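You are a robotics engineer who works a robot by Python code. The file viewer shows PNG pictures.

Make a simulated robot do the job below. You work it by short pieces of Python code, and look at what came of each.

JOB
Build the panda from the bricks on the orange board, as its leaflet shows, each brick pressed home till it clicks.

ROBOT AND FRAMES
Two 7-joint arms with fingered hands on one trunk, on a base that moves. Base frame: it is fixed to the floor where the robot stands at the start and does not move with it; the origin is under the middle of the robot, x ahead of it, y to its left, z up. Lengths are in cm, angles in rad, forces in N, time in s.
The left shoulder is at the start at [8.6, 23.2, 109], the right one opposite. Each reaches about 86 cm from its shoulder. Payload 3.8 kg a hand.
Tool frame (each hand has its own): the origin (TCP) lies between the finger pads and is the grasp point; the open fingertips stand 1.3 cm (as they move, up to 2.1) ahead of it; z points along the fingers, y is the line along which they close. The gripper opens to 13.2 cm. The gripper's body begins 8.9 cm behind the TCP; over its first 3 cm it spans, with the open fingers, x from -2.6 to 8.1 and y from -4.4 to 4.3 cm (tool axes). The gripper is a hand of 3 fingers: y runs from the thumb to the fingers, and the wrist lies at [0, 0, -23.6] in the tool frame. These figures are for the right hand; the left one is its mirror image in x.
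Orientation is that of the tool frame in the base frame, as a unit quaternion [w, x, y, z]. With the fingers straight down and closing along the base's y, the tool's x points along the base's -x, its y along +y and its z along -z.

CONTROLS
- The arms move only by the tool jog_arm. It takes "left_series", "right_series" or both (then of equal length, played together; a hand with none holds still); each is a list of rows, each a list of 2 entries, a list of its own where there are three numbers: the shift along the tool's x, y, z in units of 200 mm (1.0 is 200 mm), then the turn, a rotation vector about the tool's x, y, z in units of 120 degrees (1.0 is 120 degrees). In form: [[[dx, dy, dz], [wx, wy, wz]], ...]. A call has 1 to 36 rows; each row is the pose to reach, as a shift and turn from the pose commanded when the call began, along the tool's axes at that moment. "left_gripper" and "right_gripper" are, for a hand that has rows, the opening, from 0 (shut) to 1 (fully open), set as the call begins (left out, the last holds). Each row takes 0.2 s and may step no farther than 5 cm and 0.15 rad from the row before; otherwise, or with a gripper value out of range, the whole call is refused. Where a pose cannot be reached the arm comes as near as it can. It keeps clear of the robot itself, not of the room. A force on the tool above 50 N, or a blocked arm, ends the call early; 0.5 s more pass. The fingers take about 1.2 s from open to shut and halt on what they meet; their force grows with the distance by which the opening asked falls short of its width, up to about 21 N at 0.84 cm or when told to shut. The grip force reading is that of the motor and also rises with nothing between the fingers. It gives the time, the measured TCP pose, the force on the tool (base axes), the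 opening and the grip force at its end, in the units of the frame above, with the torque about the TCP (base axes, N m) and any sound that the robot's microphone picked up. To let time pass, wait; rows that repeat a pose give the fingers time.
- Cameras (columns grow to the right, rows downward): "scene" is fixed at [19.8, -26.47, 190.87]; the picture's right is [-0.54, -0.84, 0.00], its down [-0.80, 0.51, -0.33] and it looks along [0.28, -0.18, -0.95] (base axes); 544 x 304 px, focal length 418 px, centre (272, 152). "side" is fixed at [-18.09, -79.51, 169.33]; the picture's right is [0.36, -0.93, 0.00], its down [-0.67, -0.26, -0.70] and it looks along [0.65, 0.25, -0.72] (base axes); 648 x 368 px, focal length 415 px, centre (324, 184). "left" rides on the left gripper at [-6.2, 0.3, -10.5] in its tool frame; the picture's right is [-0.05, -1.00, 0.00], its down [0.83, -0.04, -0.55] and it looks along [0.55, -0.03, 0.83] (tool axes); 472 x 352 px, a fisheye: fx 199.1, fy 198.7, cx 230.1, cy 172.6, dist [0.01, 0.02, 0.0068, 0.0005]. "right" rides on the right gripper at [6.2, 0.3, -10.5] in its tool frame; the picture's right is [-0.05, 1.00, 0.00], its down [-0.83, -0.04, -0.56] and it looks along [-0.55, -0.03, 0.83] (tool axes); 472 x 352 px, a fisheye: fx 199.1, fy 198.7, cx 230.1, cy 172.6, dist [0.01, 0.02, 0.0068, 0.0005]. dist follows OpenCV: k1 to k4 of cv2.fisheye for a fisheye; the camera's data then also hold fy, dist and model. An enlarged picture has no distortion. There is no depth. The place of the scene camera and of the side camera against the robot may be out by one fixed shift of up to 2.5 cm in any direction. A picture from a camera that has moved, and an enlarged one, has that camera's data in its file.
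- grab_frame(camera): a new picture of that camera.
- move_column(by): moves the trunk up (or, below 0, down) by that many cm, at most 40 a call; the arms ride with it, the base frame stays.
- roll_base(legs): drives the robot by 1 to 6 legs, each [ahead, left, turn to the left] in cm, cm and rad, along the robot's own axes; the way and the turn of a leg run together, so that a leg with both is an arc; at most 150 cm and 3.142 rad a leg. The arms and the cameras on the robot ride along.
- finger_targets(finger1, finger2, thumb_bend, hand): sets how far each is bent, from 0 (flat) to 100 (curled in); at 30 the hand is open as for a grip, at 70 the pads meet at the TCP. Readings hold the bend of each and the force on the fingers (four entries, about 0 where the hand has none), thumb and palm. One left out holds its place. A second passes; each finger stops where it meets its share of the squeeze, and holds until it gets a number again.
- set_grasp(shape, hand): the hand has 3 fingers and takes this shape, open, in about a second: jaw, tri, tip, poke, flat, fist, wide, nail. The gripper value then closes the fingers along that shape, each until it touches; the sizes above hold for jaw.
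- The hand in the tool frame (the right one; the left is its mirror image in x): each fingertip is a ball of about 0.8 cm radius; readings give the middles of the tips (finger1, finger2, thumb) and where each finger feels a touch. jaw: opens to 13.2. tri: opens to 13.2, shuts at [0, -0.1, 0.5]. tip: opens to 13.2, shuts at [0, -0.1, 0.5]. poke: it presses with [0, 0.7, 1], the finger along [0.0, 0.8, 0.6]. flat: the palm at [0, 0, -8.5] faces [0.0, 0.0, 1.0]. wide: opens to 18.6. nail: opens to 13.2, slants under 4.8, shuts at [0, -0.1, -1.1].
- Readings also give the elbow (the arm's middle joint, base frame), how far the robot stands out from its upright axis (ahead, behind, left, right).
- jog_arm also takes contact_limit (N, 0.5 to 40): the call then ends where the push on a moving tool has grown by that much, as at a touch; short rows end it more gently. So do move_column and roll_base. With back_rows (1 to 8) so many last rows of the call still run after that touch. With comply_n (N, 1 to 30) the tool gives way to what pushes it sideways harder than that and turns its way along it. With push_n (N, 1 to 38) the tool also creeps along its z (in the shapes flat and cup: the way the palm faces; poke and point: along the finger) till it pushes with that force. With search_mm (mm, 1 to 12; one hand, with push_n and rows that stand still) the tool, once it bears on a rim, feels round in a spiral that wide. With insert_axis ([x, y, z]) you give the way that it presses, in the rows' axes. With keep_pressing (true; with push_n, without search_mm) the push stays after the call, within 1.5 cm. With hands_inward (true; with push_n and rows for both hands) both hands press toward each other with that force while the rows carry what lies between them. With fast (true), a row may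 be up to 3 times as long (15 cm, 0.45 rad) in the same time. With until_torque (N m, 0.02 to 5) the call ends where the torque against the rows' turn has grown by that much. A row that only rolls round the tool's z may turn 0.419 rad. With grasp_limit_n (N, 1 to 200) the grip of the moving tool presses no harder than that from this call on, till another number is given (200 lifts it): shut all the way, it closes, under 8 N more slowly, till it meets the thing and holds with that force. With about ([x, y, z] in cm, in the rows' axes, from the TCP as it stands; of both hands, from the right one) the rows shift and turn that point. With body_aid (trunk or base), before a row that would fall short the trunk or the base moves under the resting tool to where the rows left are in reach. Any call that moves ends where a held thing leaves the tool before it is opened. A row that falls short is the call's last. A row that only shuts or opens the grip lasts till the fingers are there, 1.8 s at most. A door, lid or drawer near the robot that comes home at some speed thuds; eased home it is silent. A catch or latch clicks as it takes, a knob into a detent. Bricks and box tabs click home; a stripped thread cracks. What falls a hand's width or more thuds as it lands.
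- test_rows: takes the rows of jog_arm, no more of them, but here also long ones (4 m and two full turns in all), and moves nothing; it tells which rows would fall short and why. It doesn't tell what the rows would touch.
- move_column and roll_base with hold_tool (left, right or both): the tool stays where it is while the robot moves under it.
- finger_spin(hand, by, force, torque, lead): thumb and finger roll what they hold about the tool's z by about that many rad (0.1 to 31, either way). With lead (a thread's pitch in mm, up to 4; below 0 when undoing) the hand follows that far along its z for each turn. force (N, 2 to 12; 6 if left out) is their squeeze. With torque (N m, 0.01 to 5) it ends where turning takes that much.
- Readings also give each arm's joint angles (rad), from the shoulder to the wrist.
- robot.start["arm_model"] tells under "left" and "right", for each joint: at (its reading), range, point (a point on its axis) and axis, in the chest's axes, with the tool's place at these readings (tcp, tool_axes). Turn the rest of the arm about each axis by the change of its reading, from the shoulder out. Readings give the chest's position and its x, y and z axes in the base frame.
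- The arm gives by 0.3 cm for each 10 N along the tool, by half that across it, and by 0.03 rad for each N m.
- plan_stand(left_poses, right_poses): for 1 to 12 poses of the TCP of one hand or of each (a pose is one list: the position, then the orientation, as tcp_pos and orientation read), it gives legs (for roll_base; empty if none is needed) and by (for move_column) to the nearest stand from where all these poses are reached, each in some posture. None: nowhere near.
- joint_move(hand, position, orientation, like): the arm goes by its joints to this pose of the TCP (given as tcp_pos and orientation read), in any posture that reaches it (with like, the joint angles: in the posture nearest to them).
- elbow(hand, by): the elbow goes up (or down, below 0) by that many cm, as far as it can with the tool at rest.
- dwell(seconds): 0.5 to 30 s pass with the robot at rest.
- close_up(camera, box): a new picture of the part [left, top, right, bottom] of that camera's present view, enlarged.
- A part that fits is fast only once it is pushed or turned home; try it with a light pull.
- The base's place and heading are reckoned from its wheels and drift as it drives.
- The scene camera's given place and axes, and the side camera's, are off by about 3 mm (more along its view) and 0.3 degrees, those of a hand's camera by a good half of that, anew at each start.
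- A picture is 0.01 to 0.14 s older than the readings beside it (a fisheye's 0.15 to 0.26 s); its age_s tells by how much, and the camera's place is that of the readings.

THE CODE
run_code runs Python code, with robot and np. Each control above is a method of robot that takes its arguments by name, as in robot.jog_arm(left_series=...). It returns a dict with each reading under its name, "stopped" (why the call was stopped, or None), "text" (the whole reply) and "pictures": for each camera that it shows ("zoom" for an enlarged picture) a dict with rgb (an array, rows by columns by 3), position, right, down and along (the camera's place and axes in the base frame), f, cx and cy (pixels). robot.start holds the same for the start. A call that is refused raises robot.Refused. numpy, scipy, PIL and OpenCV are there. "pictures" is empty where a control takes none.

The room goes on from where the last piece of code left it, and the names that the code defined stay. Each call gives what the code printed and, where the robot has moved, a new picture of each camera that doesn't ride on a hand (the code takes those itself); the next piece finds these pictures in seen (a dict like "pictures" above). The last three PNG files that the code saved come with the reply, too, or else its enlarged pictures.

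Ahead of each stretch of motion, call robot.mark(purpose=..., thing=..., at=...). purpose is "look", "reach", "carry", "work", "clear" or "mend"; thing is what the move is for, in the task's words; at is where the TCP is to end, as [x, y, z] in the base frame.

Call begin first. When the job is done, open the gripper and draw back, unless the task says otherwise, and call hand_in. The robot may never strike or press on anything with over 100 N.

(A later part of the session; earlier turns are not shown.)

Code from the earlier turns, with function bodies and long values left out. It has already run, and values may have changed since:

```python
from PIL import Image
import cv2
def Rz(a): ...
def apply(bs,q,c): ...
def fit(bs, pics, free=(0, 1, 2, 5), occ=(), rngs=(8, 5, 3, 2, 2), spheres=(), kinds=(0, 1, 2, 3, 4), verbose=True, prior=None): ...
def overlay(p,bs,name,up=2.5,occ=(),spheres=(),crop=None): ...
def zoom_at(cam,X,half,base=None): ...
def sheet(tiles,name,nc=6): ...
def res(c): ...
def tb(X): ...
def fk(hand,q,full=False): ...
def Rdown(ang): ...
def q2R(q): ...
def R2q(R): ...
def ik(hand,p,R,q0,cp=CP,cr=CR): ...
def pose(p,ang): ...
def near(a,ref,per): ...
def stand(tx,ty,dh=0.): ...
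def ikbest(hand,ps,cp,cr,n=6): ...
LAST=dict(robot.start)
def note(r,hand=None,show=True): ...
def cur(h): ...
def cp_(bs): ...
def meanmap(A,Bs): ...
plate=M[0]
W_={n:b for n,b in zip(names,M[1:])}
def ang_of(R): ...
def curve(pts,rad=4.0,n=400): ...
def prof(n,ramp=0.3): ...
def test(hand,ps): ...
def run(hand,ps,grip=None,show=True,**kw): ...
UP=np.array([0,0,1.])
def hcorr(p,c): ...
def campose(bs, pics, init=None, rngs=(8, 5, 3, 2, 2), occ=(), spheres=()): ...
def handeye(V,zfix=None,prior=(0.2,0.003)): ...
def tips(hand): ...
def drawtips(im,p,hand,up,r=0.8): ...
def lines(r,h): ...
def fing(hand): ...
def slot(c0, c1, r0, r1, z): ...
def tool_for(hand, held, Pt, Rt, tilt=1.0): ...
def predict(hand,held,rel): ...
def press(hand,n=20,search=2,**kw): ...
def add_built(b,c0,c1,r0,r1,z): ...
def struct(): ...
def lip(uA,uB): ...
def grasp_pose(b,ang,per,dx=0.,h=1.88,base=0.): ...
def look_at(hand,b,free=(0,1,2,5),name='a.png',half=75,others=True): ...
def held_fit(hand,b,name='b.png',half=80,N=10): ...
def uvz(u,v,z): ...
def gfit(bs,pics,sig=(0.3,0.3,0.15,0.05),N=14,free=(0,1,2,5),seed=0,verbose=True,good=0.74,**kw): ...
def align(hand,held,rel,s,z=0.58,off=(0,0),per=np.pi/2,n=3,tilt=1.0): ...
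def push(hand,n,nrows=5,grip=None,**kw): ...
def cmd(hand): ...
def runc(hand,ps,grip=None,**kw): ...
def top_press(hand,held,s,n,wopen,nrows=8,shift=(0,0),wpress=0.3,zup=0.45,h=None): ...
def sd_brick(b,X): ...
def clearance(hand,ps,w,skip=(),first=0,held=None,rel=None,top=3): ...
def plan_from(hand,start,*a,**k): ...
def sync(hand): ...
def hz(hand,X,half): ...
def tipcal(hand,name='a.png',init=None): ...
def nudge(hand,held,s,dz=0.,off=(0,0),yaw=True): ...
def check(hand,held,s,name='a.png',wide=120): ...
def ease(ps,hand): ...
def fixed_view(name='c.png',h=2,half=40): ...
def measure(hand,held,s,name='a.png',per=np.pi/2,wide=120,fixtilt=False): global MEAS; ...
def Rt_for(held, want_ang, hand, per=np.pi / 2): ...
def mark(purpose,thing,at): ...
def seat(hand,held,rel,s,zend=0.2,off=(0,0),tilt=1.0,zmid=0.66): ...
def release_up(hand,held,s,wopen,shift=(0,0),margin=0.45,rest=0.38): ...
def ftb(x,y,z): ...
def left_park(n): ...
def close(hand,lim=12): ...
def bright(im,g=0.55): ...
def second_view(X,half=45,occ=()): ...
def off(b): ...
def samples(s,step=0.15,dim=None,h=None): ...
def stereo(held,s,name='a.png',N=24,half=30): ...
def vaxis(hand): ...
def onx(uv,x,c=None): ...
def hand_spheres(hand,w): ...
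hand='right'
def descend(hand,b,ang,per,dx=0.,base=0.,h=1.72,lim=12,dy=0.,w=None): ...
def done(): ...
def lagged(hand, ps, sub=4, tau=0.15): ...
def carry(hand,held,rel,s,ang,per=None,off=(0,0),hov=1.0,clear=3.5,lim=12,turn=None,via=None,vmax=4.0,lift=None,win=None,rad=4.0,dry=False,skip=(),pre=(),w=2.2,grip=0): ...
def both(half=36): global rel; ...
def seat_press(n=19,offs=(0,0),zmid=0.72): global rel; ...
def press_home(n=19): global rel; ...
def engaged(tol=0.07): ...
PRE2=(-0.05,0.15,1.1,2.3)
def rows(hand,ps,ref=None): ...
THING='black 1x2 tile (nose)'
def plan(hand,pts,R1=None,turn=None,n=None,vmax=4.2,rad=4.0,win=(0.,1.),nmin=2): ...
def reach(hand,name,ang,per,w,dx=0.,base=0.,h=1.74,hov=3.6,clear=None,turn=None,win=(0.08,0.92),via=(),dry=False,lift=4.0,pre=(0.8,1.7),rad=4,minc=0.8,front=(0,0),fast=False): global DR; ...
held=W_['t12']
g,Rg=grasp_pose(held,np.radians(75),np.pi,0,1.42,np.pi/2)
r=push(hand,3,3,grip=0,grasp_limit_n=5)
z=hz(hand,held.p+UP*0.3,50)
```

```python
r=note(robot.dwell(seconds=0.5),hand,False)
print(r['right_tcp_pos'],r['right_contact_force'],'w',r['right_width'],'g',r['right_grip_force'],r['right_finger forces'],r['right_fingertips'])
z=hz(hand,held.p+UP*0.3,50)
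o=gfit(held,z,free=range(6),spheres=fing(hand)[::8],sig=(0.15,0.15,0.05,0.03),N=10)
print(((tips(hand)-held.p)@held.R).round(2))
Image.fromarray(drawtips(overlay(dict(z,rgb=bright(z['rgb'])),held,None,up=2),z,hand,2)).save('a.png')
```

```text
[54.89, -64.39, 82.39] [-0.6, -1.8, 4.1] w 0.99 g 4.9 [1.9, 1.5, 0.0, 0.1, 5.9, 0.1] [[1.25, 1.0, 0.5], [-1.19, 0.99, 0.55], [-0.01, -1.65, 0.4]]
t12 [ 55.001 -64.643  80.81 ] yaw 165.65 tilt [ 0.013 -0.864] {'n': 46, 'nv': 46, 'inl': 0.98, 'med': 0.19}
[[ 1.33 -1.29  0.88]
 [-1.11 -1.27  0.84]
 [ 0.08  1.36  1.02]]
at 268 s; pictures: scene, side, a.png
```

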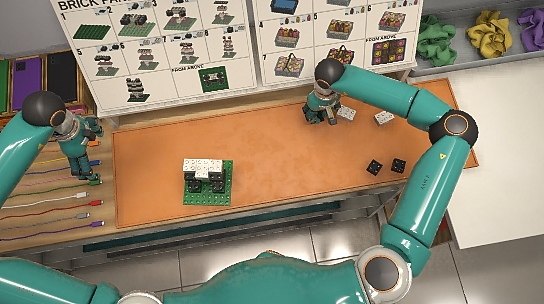

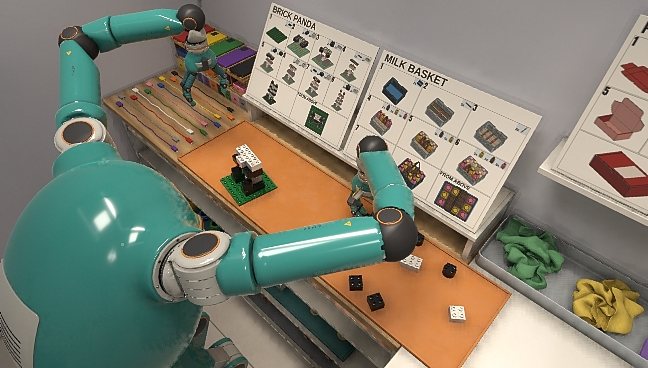

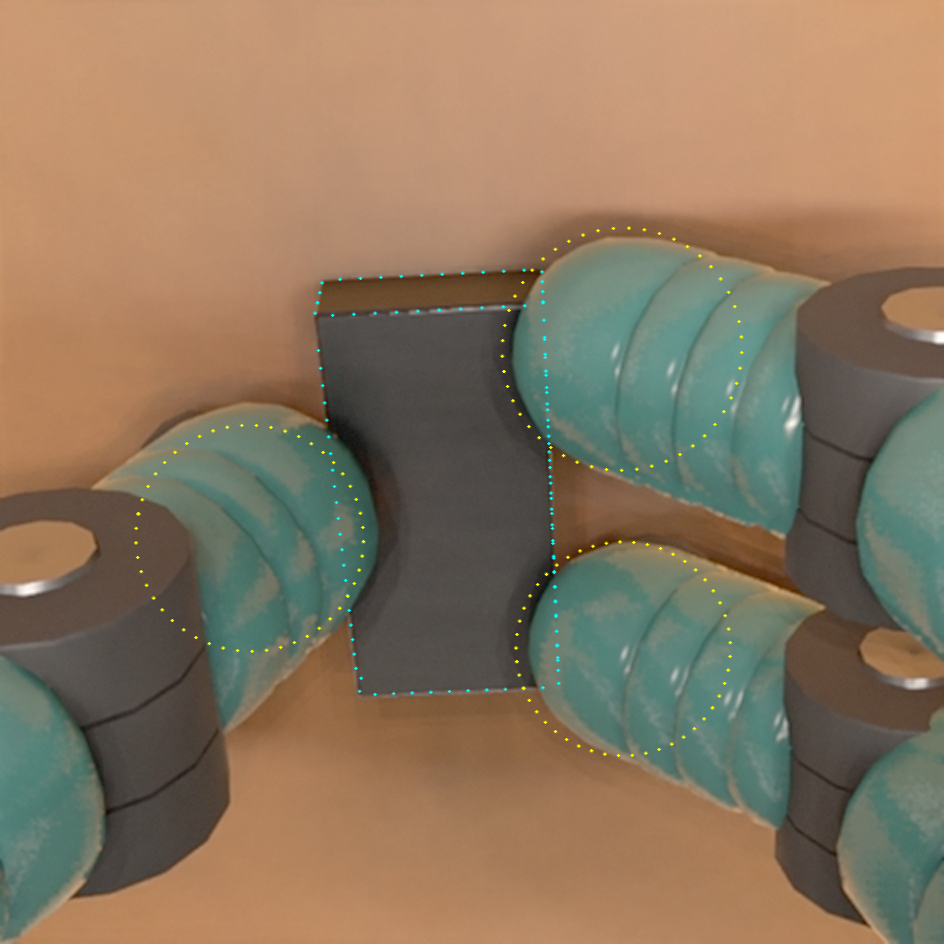

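```python
p,R=cur(hand);rel=(R.T@(held.p-p),R.T@held.R);rel0=rel
s=(3,4,3,3,10.24)
mark('carry',THING,slot(*s)+UP*1.8)
r=runc(hand,[(p+UP*z,R) for z in (0.25,0.7,1.1,1.25,1.26)],grip=0,grasp_limit_n=5)
print(r['right_tcp_pos'],r['right_contact_force'],'w',r['right_width'],'g',r['right_grip_force'],r['right_finger forces'],r['right_fingertips'],r.get('stopped'),r.get('heard'))
predict(hand,held,rel)
z=hz(hand,held.p+UP*0.3,50)
o=gfit(held,z,free=range(6),spheres=fing(hand)[::8],sig=(0.15,0.15,0.2,0.05),N=16)
p,R=cur(hand);rel=(R.T@(held.p-p),R.T@held.R);print(rel0[0],rel[0])
print(((tips(hand)-held.p)@held.R).round(2))
Image.fromarray(drawtips(overlay(dict(z,rgb=bright(z['rgb'])),held,None,up=2),z,hand,2)).save('a.png')
```

```text
[55.03, -64.3, 82.75] [-1.2, -0.5, 0.2] w 0.58 g 5.4 [0.1, 0.0, 0.0, 0.0, 0.0, 0.1] [[1.14, 0.54, 0.33], [-1.23, 0.66, 0.43], [0.02, -0.87, 0.23]] stopped in row 4 (right hand): the held thing left the tool; the commanded pose is now the measured one None
t12 [ 55.148 -64.675  80.818] yaw 162.95 tilt [21.73   1.156] {'n': 12, 'nv': 17, 'inl': 0.71, 'med': 0.04}
[-0.083 -0.272  1.403] [-0.312 -0.365  1.888]
[[ 1.95 -0.71  1.03]
 [-0.3  -0.83  1.8 ]
 [ 0.88  0.71  1.36]]
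at 269 s; pictures: scene, side, a.png
```

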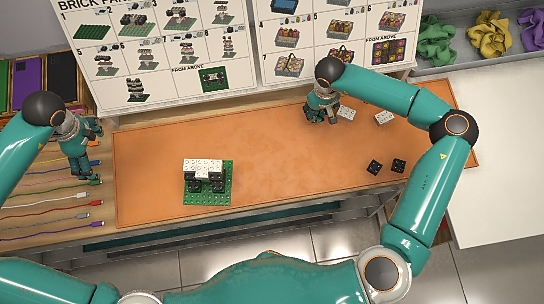

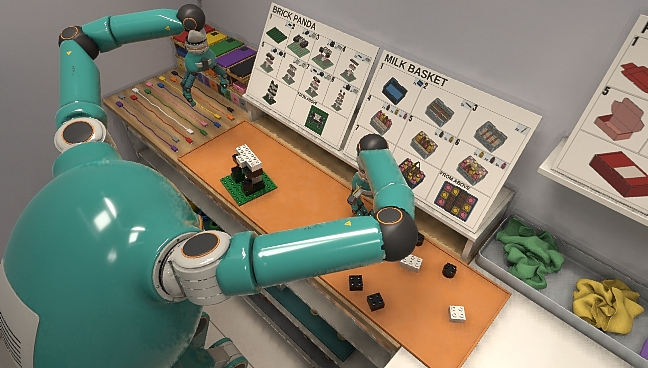

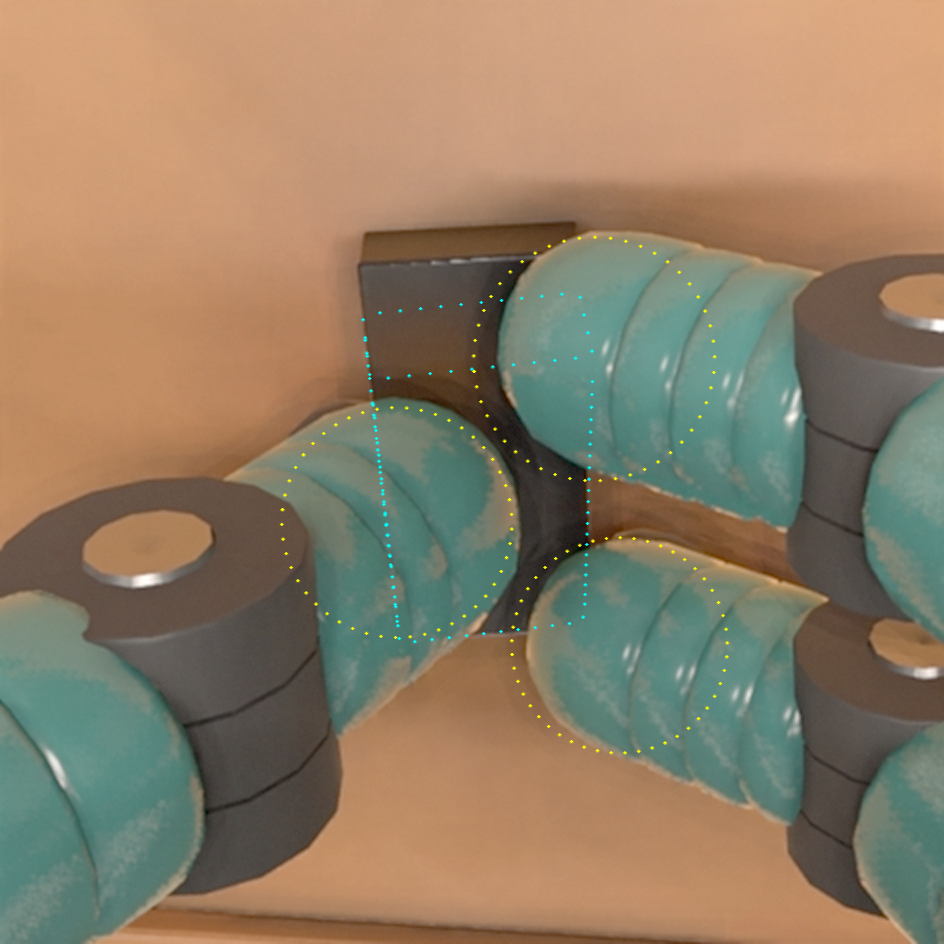

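```python
MEND=True
p,R=cur(hand)
held.p=np.array([55.05,-64.55,80.95]);held.R=Rz(np.radians(165.5))
mark('mend',THING,held.p-UP*0.35)
tgt=np.r_[held.p[:2],80.95+4.9]
r=run(hand,ease(plan(hand,[p+UP*1.5,tgt],Rdown(np.radians(84)),n=4,win=(0.2,1)),hand),show=False)
r=note(robot.set_grasp(shape='nail',hand='right'),'right',False)
print(r['right_tcp_pos'],r['right_width'],r['right_contact_force'],r.get('heard'))
o=look_at(hand,held,half=60)
o=look_at(hand,W_['w23a'],half=70,name='b.png')
for a in (76,82,86,90):
  for dy in (0,0.2):
    Rg=Rdown(np.radians(a));g=held.p-UP*0.4+Rg[:,1]*dy
    print(a,dy,clearance(hand,[(g,Rg)],2.7,skip=('t12',)))
```

```text
[55.1, -64.55, 85.99] 13.13 [0.5, -0.1, -0.7] None
t12 [ 54.902 -64.633  80.947] yaw 165.27 tilt [0. 0.] {'n': 107, 'nv': 107, 'inl': 0.99, 'med': 0.19}
   moved from map [-0.148 -0.083 -0.003] -0.23
w23a [ 51.352 -71.17   81.059] yaw -147.48 tilt [0. 0.] {'n': 349, 'nv': 364, 'inl': 0.92, 'med': 0.18}
   moved from map [-0.134  0.075  0.059] -0.12
76 0 [('w23a', (-0.4, 0, 4)), ('leaflet', (2.61, 0, 30)), ('shelf', (2.79, 0, 30))]
76 0.2 [('w23a', (-0.3, 0, 4)), ('leaflet', (2.64, 0, 30)), ('shelf', (2.81, 0, 30))]
82 0 [('w23a', (-0.11, 0, 4)), ('leaflet', (2.61, 0, 30)), ('shelf', (2.79, 0, 30))]
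82 0.2 [('w23a', (-0.0, 0, 4)), ('leaflet', (2.66, 0, 30)), ('shelf', (2.83, 0, 30))]
86 0 [('w23a', (0.12, 0, 4)), ('leaflet', (2.61, 0, 30)), ('shelf', (2.74, 0, 27))]
86 0.2 [('w23a', (0.23, 0, 4)), ('leaflet', (2.67, 0, 30)), ('shelf', (2.8, 0, 27))]
90 0 [('w23a', (0.38, 0, 4)), ('leaflet', (2.61, 0, 30)), ('shelf', (2.62, 0, 27))]
90 0.2 [('w23a', (0.48, 0, 4)), ('leaflet', (2.68, 0, 30)), ('shelf', (2.69, 0, 27))]
at 272 s; pictures: scene, side, a.png, b.png
```

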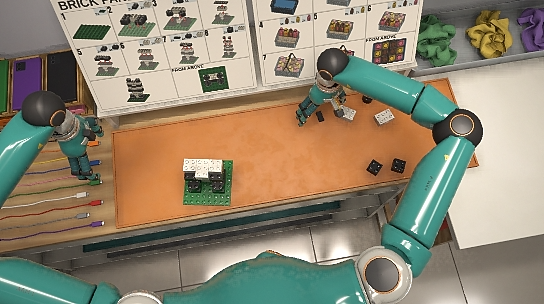

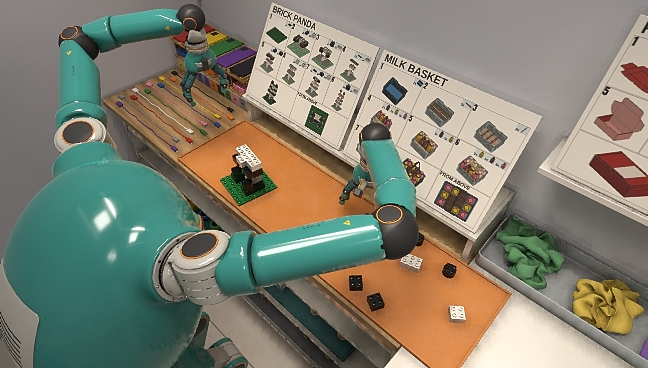

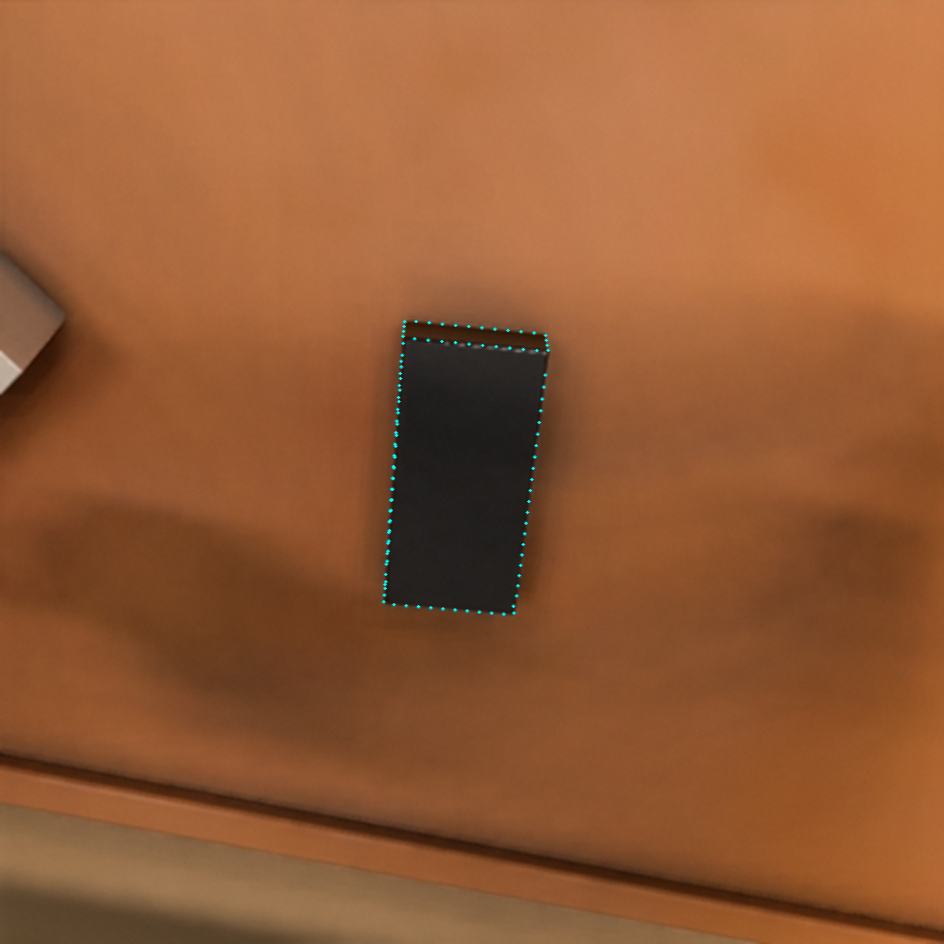

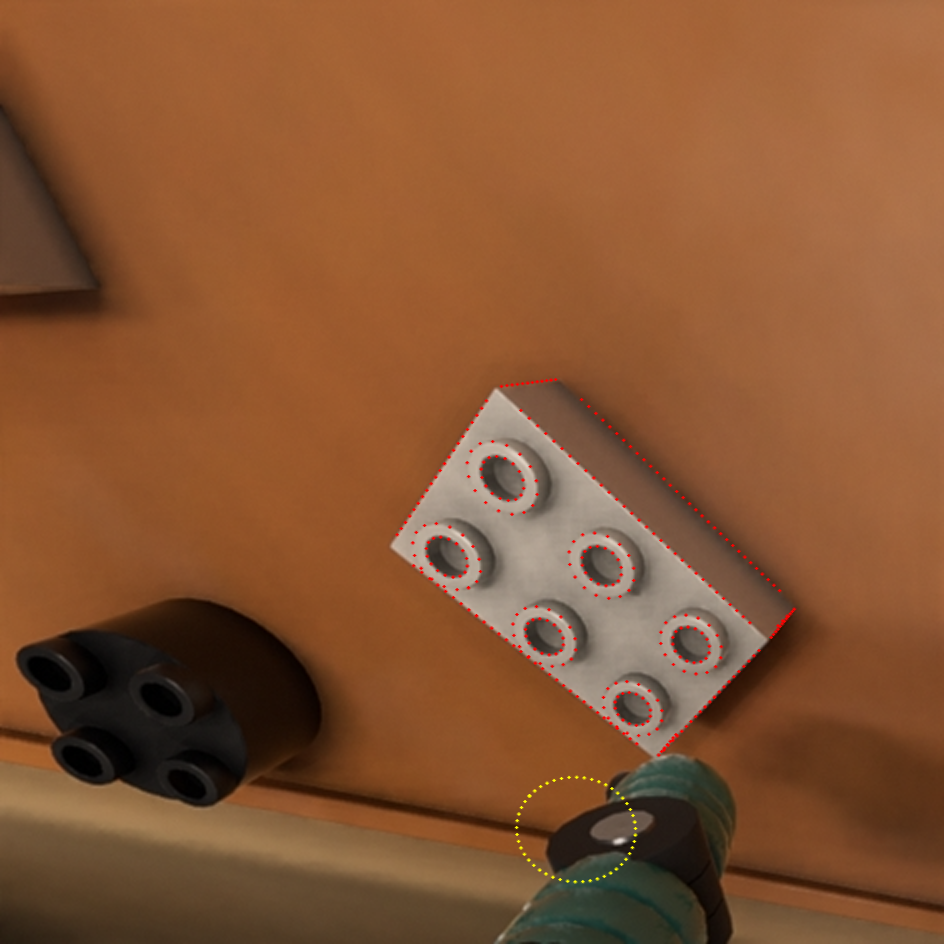

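```python
Rg=Rdown(np.radians(88));g=np.r_[held.p[:2],80.95-0.1]+Rg[:,1]*0.28
p,R=cur(hand)
ps=[]
for k,dz in zip((0.2,0.5,0.8,0.95,1,1,1,1,1,1),(0.1,0.3,0.6,1.0,1.7,2.9,4.1,4.85,5.1,5.14)):
    q=p+k*(g-p);q[2]=p[2]-dz*(p[2]-g[2])/5.14;ps.append((q,Rdown(ang_of(R)+k*(ang_of(Rg)-ang_of(R)))))
r=run(hand,ps,show=False,grip=2.5/13.2)
print('down: p',r[hand+'_tcp_pos'],'want',g,'F',r[hand+'_contact_force'],'w',r[hand+'_width'],r['right_finger forces'],r.get('stopped'),r.get('heard'))
o=look_at(hand,held,half=80)
print(((tips(hand)-held.p)@held.R).round(2),r['right_fingertips'])
```

```text
down: p [54.94, -64.57, 80.84] want [ 54.912 -64.353  80.85 ] F [-0.5, -0.3, -0.8] w 2.6 [0.1, 0.0, 0.0, 0.1, 0.0, 0.0] None None
t12 [ 55.029 -64.589  80.864] yaw 165.30 tilt [0. 0.] {'n': 106, 'nv': 106, 'inl': 0.99, 'med': 0.18}
   moved from map [ 0.127  0.044 -0.083] 0.03
[[ 1.58 -1.88  1.03]
 [-0.67 -2.35  1.05]
 [-0.43  1.91  1.13]] [[1.15, 1.96, -1.09], [-1.15, 1.93, -1.1], [0.02, -2.18, -1.18]]
at 274 s; pictures: scene, side, a.png
```

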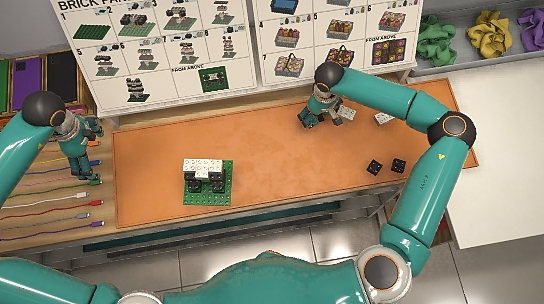

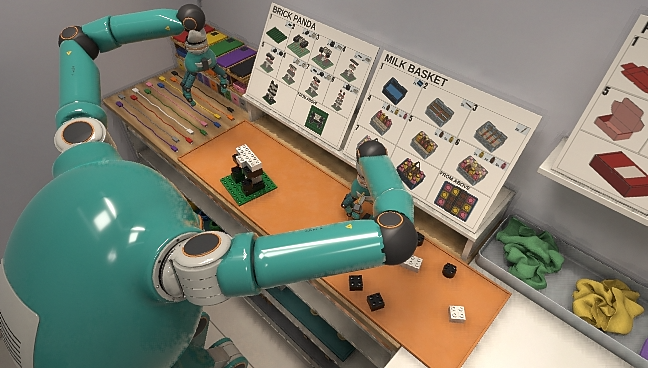

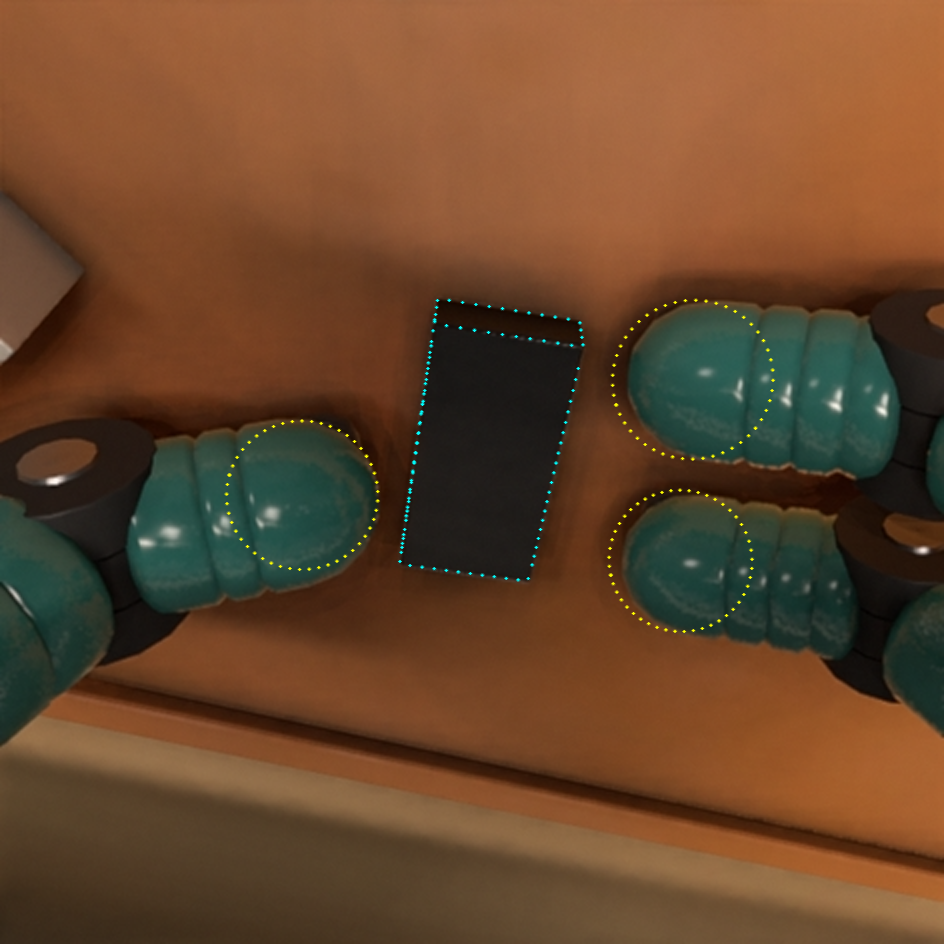

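```python
r=push(hand,3,4)
r=push(hand,3,5,grip=0,grasp_limit_n=5)
if r['right_grip_force']<3.5:
    r=note(robot.dwell(seconds=0.5),hand,False)
print(r['right_tcp_pos'],r['right_contact_force'],'w',r['right_width'],'g',r['right_grip_force'],r['right_finger forces'],r['right_fingertips'])
z=hz(hand,held.p+UP*0.3,55)
held.R=Rz(ang_of(cur(hand)[1])+np.pi/2)
o=gfit(held,z,free=range(6),spheres=[(q,0.85) for q in tips(hand)],sig=(0.2,0.2,0.05,0.06),N=24)
print(((tips(hand)-held.p)@held.R).round(2))
Image.fromarray(drawtips(overlay(dict(z,rgb=bright(z['rgb'])),held,None,up=2),z,hand,2)).save('a.png')
```

```text
pushed: moved [-0.109 -0.079 -0.33 ] F [0.3, -0.2, 2.6] mean [0.08, -0.09, 0.23] T [0.01, 0.02, 0.0] w 2.53 g 0.1 ff [0.8, 0.1, 0.0, 0.0, 0.9, 0.0] t 275.3 | stopped: None | heard: None
pushed: moved [ 0.    0.04 -0.03] F [0.5, 0.0, 3.0] mean [-0.15, 0.08, 3.0] T [-0.01, 0.0, -0.01] w 1.25 g 4.5 ff [2.8, 1.4, 0.1, 0.1, 3.7, 0.0] t 277.0 | stopped: None | heard: None
[54.95, -64.41, 80.45] [0.5, 0.0, 3.0] w 1.25 g 4.5 [2.8, 1.4, 0.1, 0.1, 3.7, 0.0] [[1.23, 1.38, -1.1], [-1.26, 1.16, -1.18], [0.0, -1.6, -1.31]]
t12 [ 55.011 -64.372  81.051] yaw 173.72 tilt [0.148 0.212] {'n': 55, 'nv': 58, 'inl': 0.86, 'med': 0.22}
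[[ 1.32 -1.35  0.59]
 [-1.18 -1.31  0.68]
 [-0.13  1.54  0.8 ]]
at 277 s; pictures: scene, side, a.png
```

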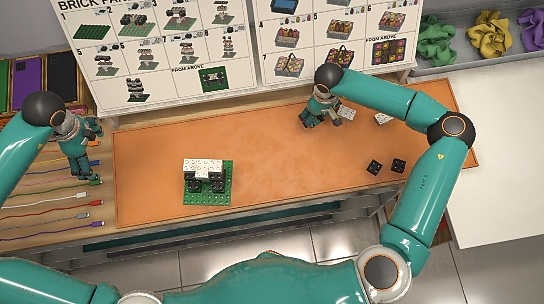

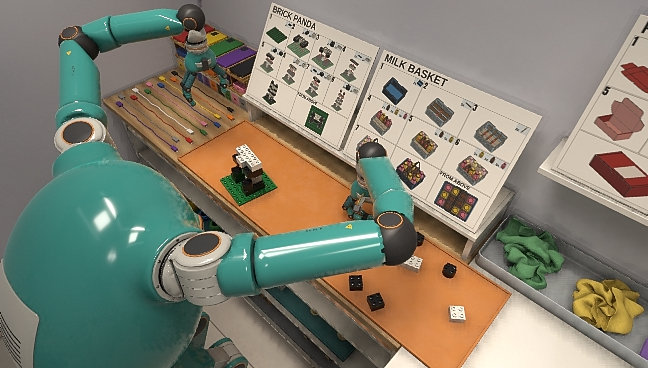

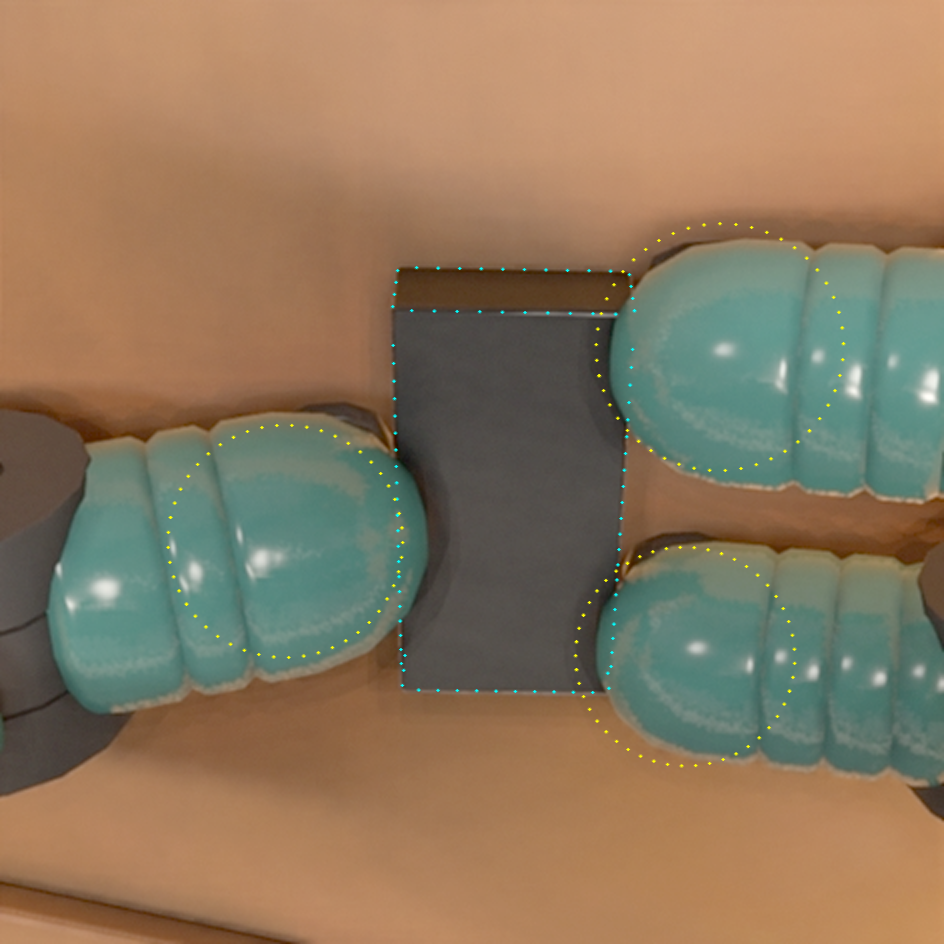

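```python
MEND=False
p,R=cur(hand);rel=(R.T@(held.p-p),R.T@held.R);rel0=rel
mark('carry',THING,slot(*s)-UP*0.1)
r=runc(hand,[(p+UP*z,R) for z in (0.3,1.0,1.7,1.95,2.0,2.0)],grip=0,grasp_limit_n=5)
print(r['right_tcp_pos'],r['right_contact_force'],'w',r['right_width'],'g',r['right_grip_force'],r['right_finger forces'],r['right_fingertips'],r.get('stopped'),r.get('heard'))
predict(hand,held,rel)
z=hz(hand,held.p+UP*0.3,55)
o=gfit(held,z,free=range(6),spheres=[(q,0.85) for q in tips(hand)],sig=(0.15,0.15,0.2,0.05),N=24)
p,R=cur(hand);rel=(R.T@(held.p-p),R.T@held.R);print(rel0[0],rel[0])
print(((tips(hand)-held.p)@held.R).round(2))
Image.fromarray(drawtips(overlay(dict(z,rgb=bright(z['rgb'])),held,None,up=2),z,hand,2)).save('a.png')
```

```text
[55.03, -64.48, 82.44] [-0.2, -0.7, 0.5] w 1.0 g 4.9 [1.4, 2.1, 0.0, 0.1, 3.6, 0.0] [[1.17, 1.16, -1.15], [-1.17, 1.13, -1.04], [0.03, -1.49, -1.21]] None None
t12 [ 54.914 -64.444  82.476] yaw 177.34 tilt [ -2.285 -12.246] {'n': 53, 'nv': 55, 'inl': 0.87, 'med': 0.16}
[ 0.018 -0.06  -0.507] [-0.036 -0.02  -0.176]
[[ 1.19 -1.36  0.73]
 [-1.14 -1.32  0.56]
 [ 0.02  1.21  1.33]]
at 278 s; pictures: scene, side, a.png
```

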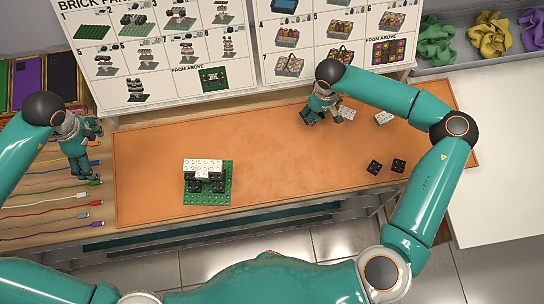

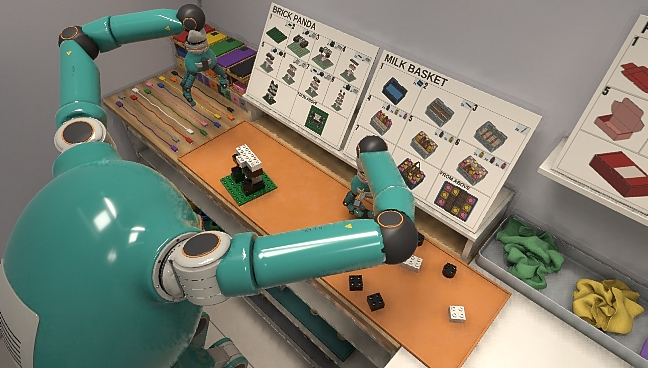

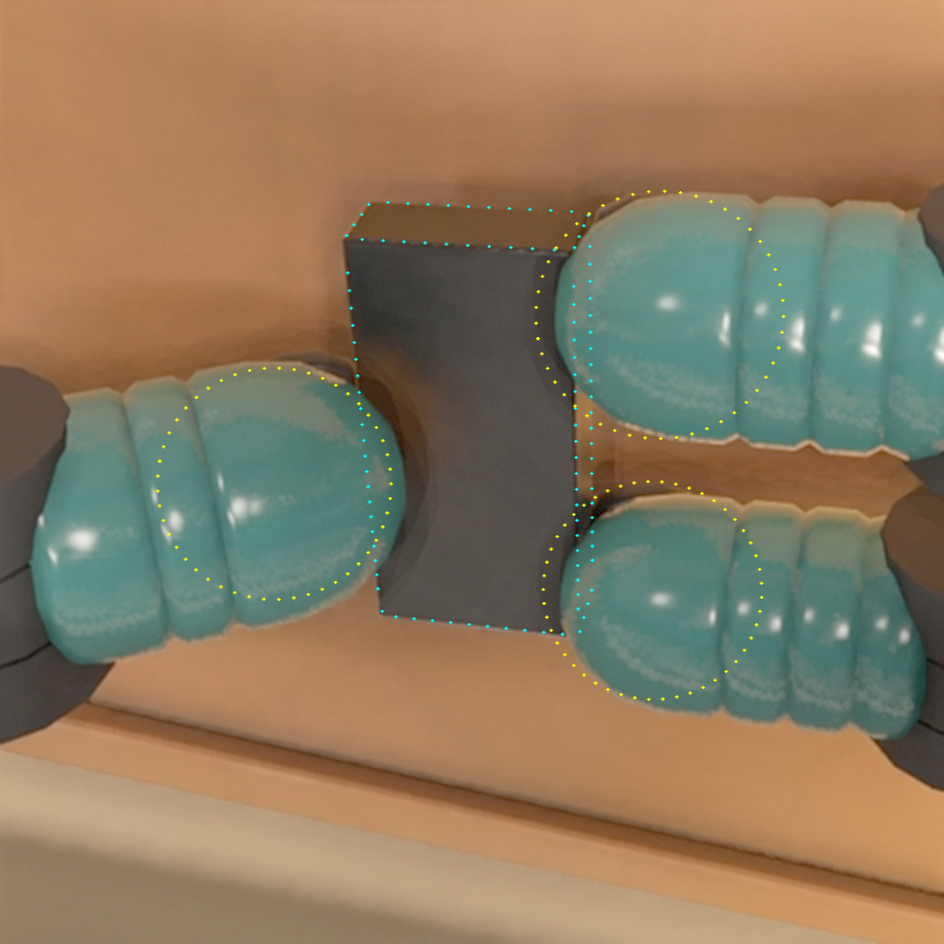

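```python
def tile_fit(half=50,N=24):
    global rel
    z=hz(hand,held.p+UP*0.3,half)
    o=gfit(held,z,free=range(6),spheres=[(q,0.85) for q in tips(hand)],sig=(0.12,0.12,0.15,0.05),N=N)
    p,R=cur(hand);rel=(R.T@(held.p-p),R.T@held.R);print('in tool',rel[0],'normal in tool',np.degrees(rel[1][:,2][:2]).round(1),'tips',((tips(hand)-held.p)@held.R).round(2).tolist())
    return z
z0=tile_fit()
r=note(robot.dwell(seconds=1.0),hand,False)
print(r['right_tcp_pos'],'w',r['right_width'],'g',r['right_grip_force'],r['right_finger forces'],r['right_fingertips'])
z1=tile_fit()
zl=zoom_at('left',held.p,22)
ims=[cv2.resize(bright(q['rgb']),(600,600),interpolation=cv2.INTER_CUBIC) for q in (z0,z1,zl)]
Image.fromarray(np.hstack(ims)).save('a.png')
```

```text
t12 [ 54.905 -64.443  82.495] yaw 177.48 tilt [ -2.076 -12.441] {'n': 50, 'nv': 55, 'inl': 0.85, 'med': 0.22}
in tool [-0.028 -0.02  -0.194] normal in tool [  1.5 -12.6] tips [[1.19, -1.36, 0.7], [-1.15, -1.31, 0.54], [0.02, 1.21, 1.31]]
[55.04, -64.47, 82.42] w 0.99 g 4.9 [1.3, 2.1, 0.0, 0.1, 3.5, 0.0] [[1.17, 1.16, -1.15], [-1.17, 1.13, -1.04], [0.03, -1.49, -1.21]]
t12 [ 54.899 -64.445  82.477] yaw 177.38 tilt [ -1.945 -12.342] {'n': 51, 'nv': 55, 'inl': 0.85, 'med': 0.21}
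in tool [-0.025 -0.022 -0.199] normal in tool [  1.4 -12.5] tips [[1.19, -1.35, 0.7], [-1.15, -1.32, 0.54], [0.02, 1.21, 1.31]]
at 279 s; pictures: scene, side, a.png
```

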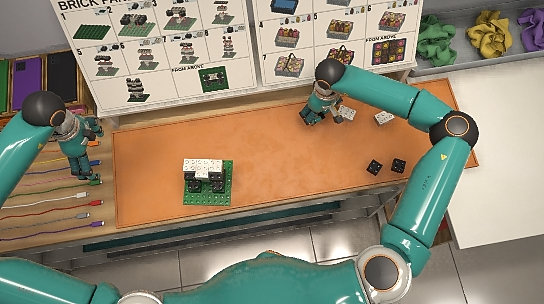

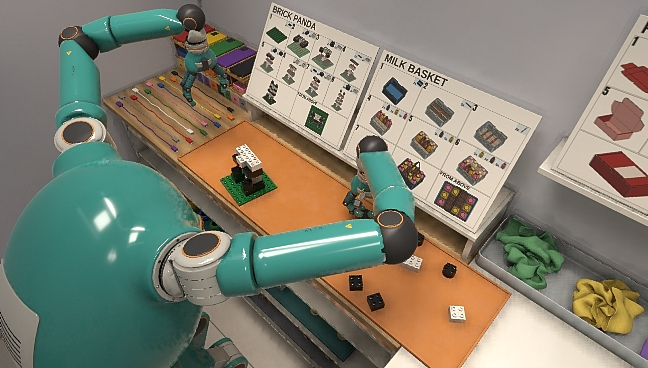

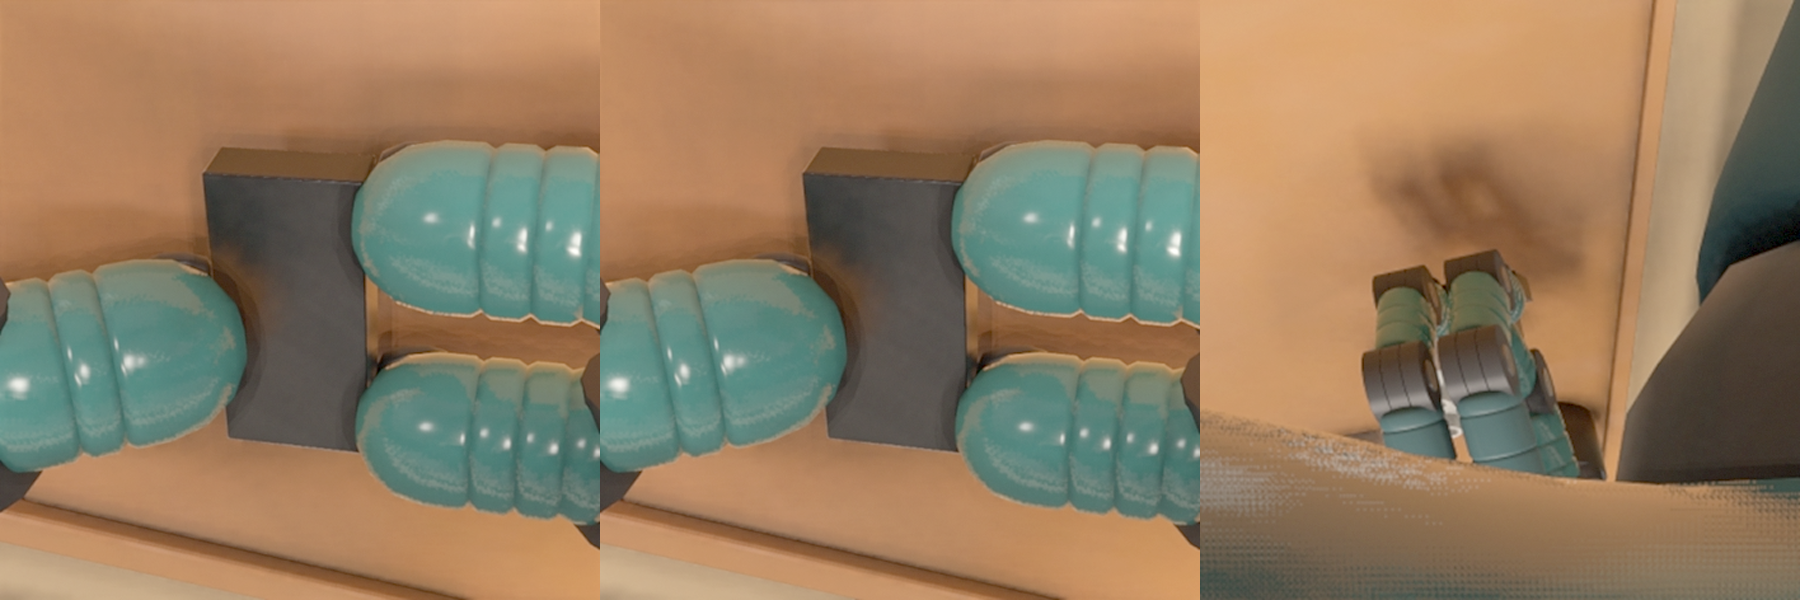

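```python
print(np.degrees(ang_of(cur(hand)[1])))
r=carry(hand,held,rel,s,plate.yaw+np.pi,hov=1.3,clear=4.2,w=1.0,lim=5,rad=4,lift=9,vmax=3.6,dry=True)
```

```text
88.06037476906472
20 rows to heading 146.9 [('built:w23b', (0.87, 19, 41)), ('built:w22c', (0.99, 19, 39)), ('built:w22b', (0.99, 19, 59)), ('w23a', (2.27, 1, 3))]
  with lag [('built:w23b', (0.87, 84, 41)), ('built:w22c', (0.99, 91, 39)), ('built:w22b', (0.99, 91, 59)), ('w23a', (2.08, 8, 3))]
at 279 s; pictures: scene, side
```

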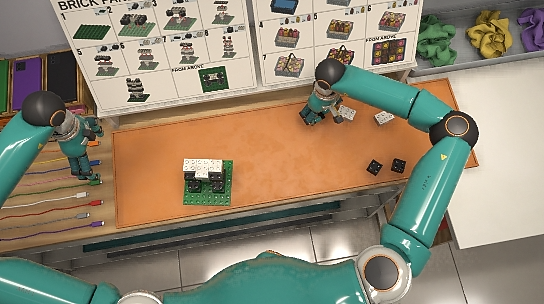

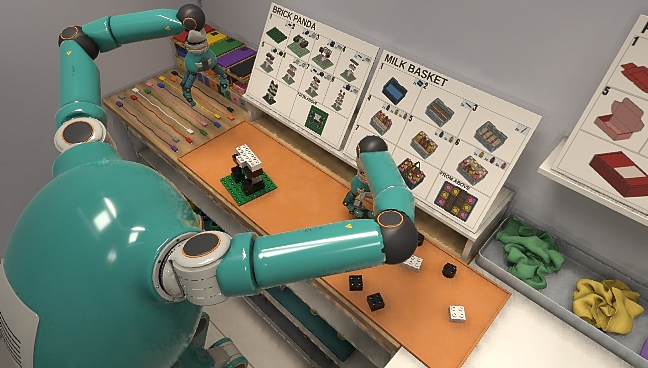

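```python
r=carry(hand,held,rel,s,plate.yaw+np.pi,hov=1.3,clear=4.2,w=1.0,lim=5,rad=4,lift=9,vmax=3.6)
def tile_measure(name='a.png'):
    global rel,MEAS
    z=hz(hand,held.p+UP*0.3,55);z2=hz(hand,slot(*s),125)
    sp=fing(hand);tp=[(q,0.9) for q in tips(hand)]
    p,R=cur(hand);spn=[(p+R@c[:3],c[3]+0.1) for c in hand_spheres(hand,LAST[hand+'_width'])[:27]]
    o1=gfit(held,z,free=range(6),spheres=tp,sig=(0.08,0.08,0.12,0.04),N=24)
    plate.R=Rz(plate.yaw);S=struct()
    gfit(S,[z2],free=(0,1,2,5),spheres=spn,occ=[held],sig=(0.35,0.35,0.15,0.02),N=10,verbose=False,good=0.68)
    o=fit(S,[z,z2],free=range(6),spheres=spn,occ=[held],rngs=(3,2,2));plate.p=S[0].p;plate.R=S[0].R
    Image.fromarray(np.hstack([overlay(z,S+[held],None,up=1.7,spheres=tp),overlay(z2,S+[held],None,up=1.7,spheres=spn)])).save(name)
    rel=(R.T@(held.p-p),R.T@held.R);print(off(held),'| in tool',rel[0],np.degrees(rel[1][:,2][:2]).round(1),'tips',((tips(hand)-held.p)@held.R).round(2).tolist())
if r is not None: tile_measure()
```

```text
20 rows to heading 146.9 [('built:w23b', (0.87, 19, 41)), ('built:w22c', (0.99, 19, 39)), ('built:w22b', (0.99, 19, 59)), ('w23a', (2.27, 1, 3))]
  with lag [('built:w23b', (0.87, 84, 41)), ('built:w22c', (0.99, 91, 39)), ('built:w22b', (0.99, 91, 59)), ('w23a', (2.08, 8, 3))]
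carried: p [54.48, -27.33, 92.94] want [ 54.566 -27.29   92.972] F [1.1, 0.9, -0.4] w 0.95 g 5.2 ff [1.5, 2.6, 0.0, 0.0, 4.4, 0.1] q [2.318, 0.414, -1.375, 1.724, -1.487, 1.59, 2.0] t 283.5 None None
t12 [ 54.598 -27.156  93.136] yaw -124.09 tilt [ 0.368 -0.33 ] {'n': 47, 'nv': 49, 'inl': 0.92, 'med': 0.14}
plate [ 55.025 -27.768  81.038] yaw -33.99 tilt [ 0.084 -0.017] {'n': 2633, 'nv': 2766, 'inl': 0.77, 'med': 0.29}
u -0.262 v 0.088 z 1.257 yaw -0.10 tilt 0.10 0.41 | in tool [-0.028 -0.009 -0.213] [  1.4 -12.9] tips [[1.19, -1.34, 0.68], [-1.14, -1.31, 0.52], [0.01, 1.22, 1.3]]
at 284 s; pictures: scene, side, a.png
```

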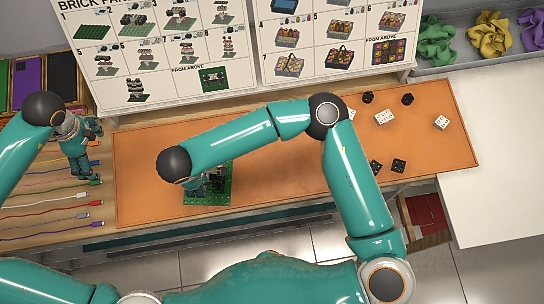

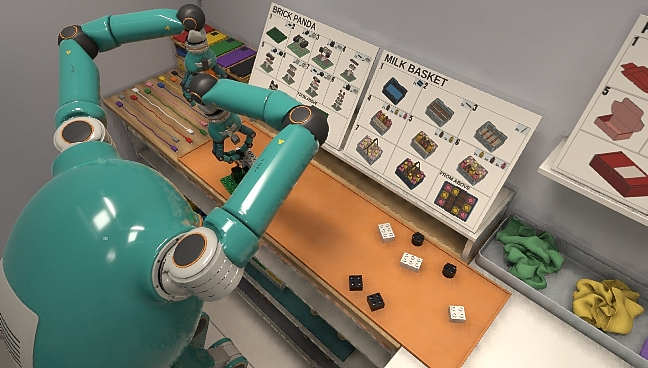

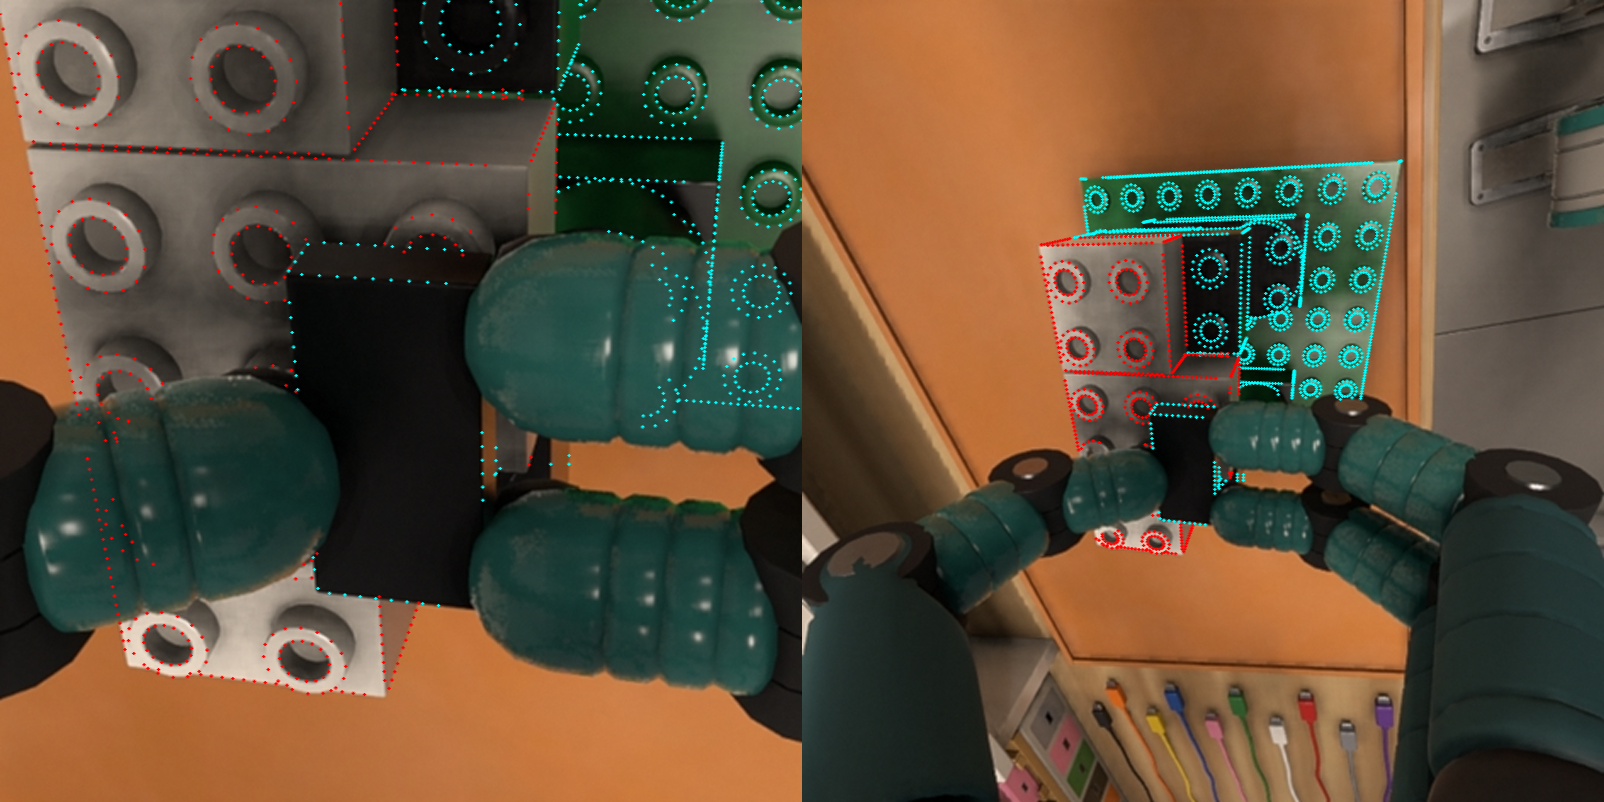

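```python
def tile_stereo(name='b.png',N=30,half=18,occ_fingers=True):
    global rel
    za_,zb_=second_view(held.p+UP*0.3,half,occ=[held]);z=hz('right',held.p+UP*0.3,50);S=struct()
    p,R=cur(hand);tp=[(q,0.88) for q in tips(hand)]
    rs=np.random.RandomState(1);res=[]
    for k in range(N):
        hb=held.copy()
        if k: apply([hb],rs.randn(6)*[0.08,0.08,0.12,0.04,0.04,0.04],hb.p+UP*hb.h)
        try: o=fit(hb,[z,zb_],free=range(6),spheres=tp,rngs=(8,5,4,3,2),occ=S,verbose=False)
        except ValueError: continue
        res.append((o['inl']*o['n']/o['nv'],hb,o))
    res.sort(key=lambda t:-t[0])
    for i,hb,o in res[:5]: print(round(i,2),off(hb),o)
    hb=res[0][1]
    Image.fromarray(np.hstack([overlay(dict(q,rgb=bright(q['rgb'])),[hb],None,up=1.8,occ=S,spheres=tp) for q in(z,zb_)])).save(name)
    return hb
hb=tile_stereo()
```

```text
plate [ 55.173 -27.698  81.121] yaw -34.05 tilt [0.024 0.156] {'n': 3149, 'nv': 3358, 'inl': 0.8, 'med': 0.35}
0.57 u -0.196 v 0.044 z 1.364 yaw -0.20 tilt -0.37 2.22 {'n': 96, 'nv': 103, 'inl': 0.6116504854368932, 'med': 0.473063771537905}
0.57 u -0.196 v 0.044 z 1.364 yaw -0.20 tilt -0.34 2.18 {'n': 97, 'nv': 103, 'inl': 0.6019417475728155, 'med': 0.46014236474401266}
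0.56 u -0.191 v 0.045 z 1.365 yaw -0.16 tilt -0.23 2.13 {'n': 94, 'nv': 104, 'inl': 0.625, 'med': 0.3448488634259138}
0.56 u -0.195 v 0.044 z 1.364 yaw -0.20 tilt -0.37 2.19 {'n': 96, 'nv': 103, 'inl': 0.6019417475728155, 'med': 0.47952247197203185}
0.56 u -0.196 v 0.044 z 1.364 yaw -0.20 tilt -0.36 2.20 {'n': 96, 'nv': 103, 'inl': 0.6019417475728155, 'med': 0.46904236666142024}
at 284 s; pictures: b.png
```

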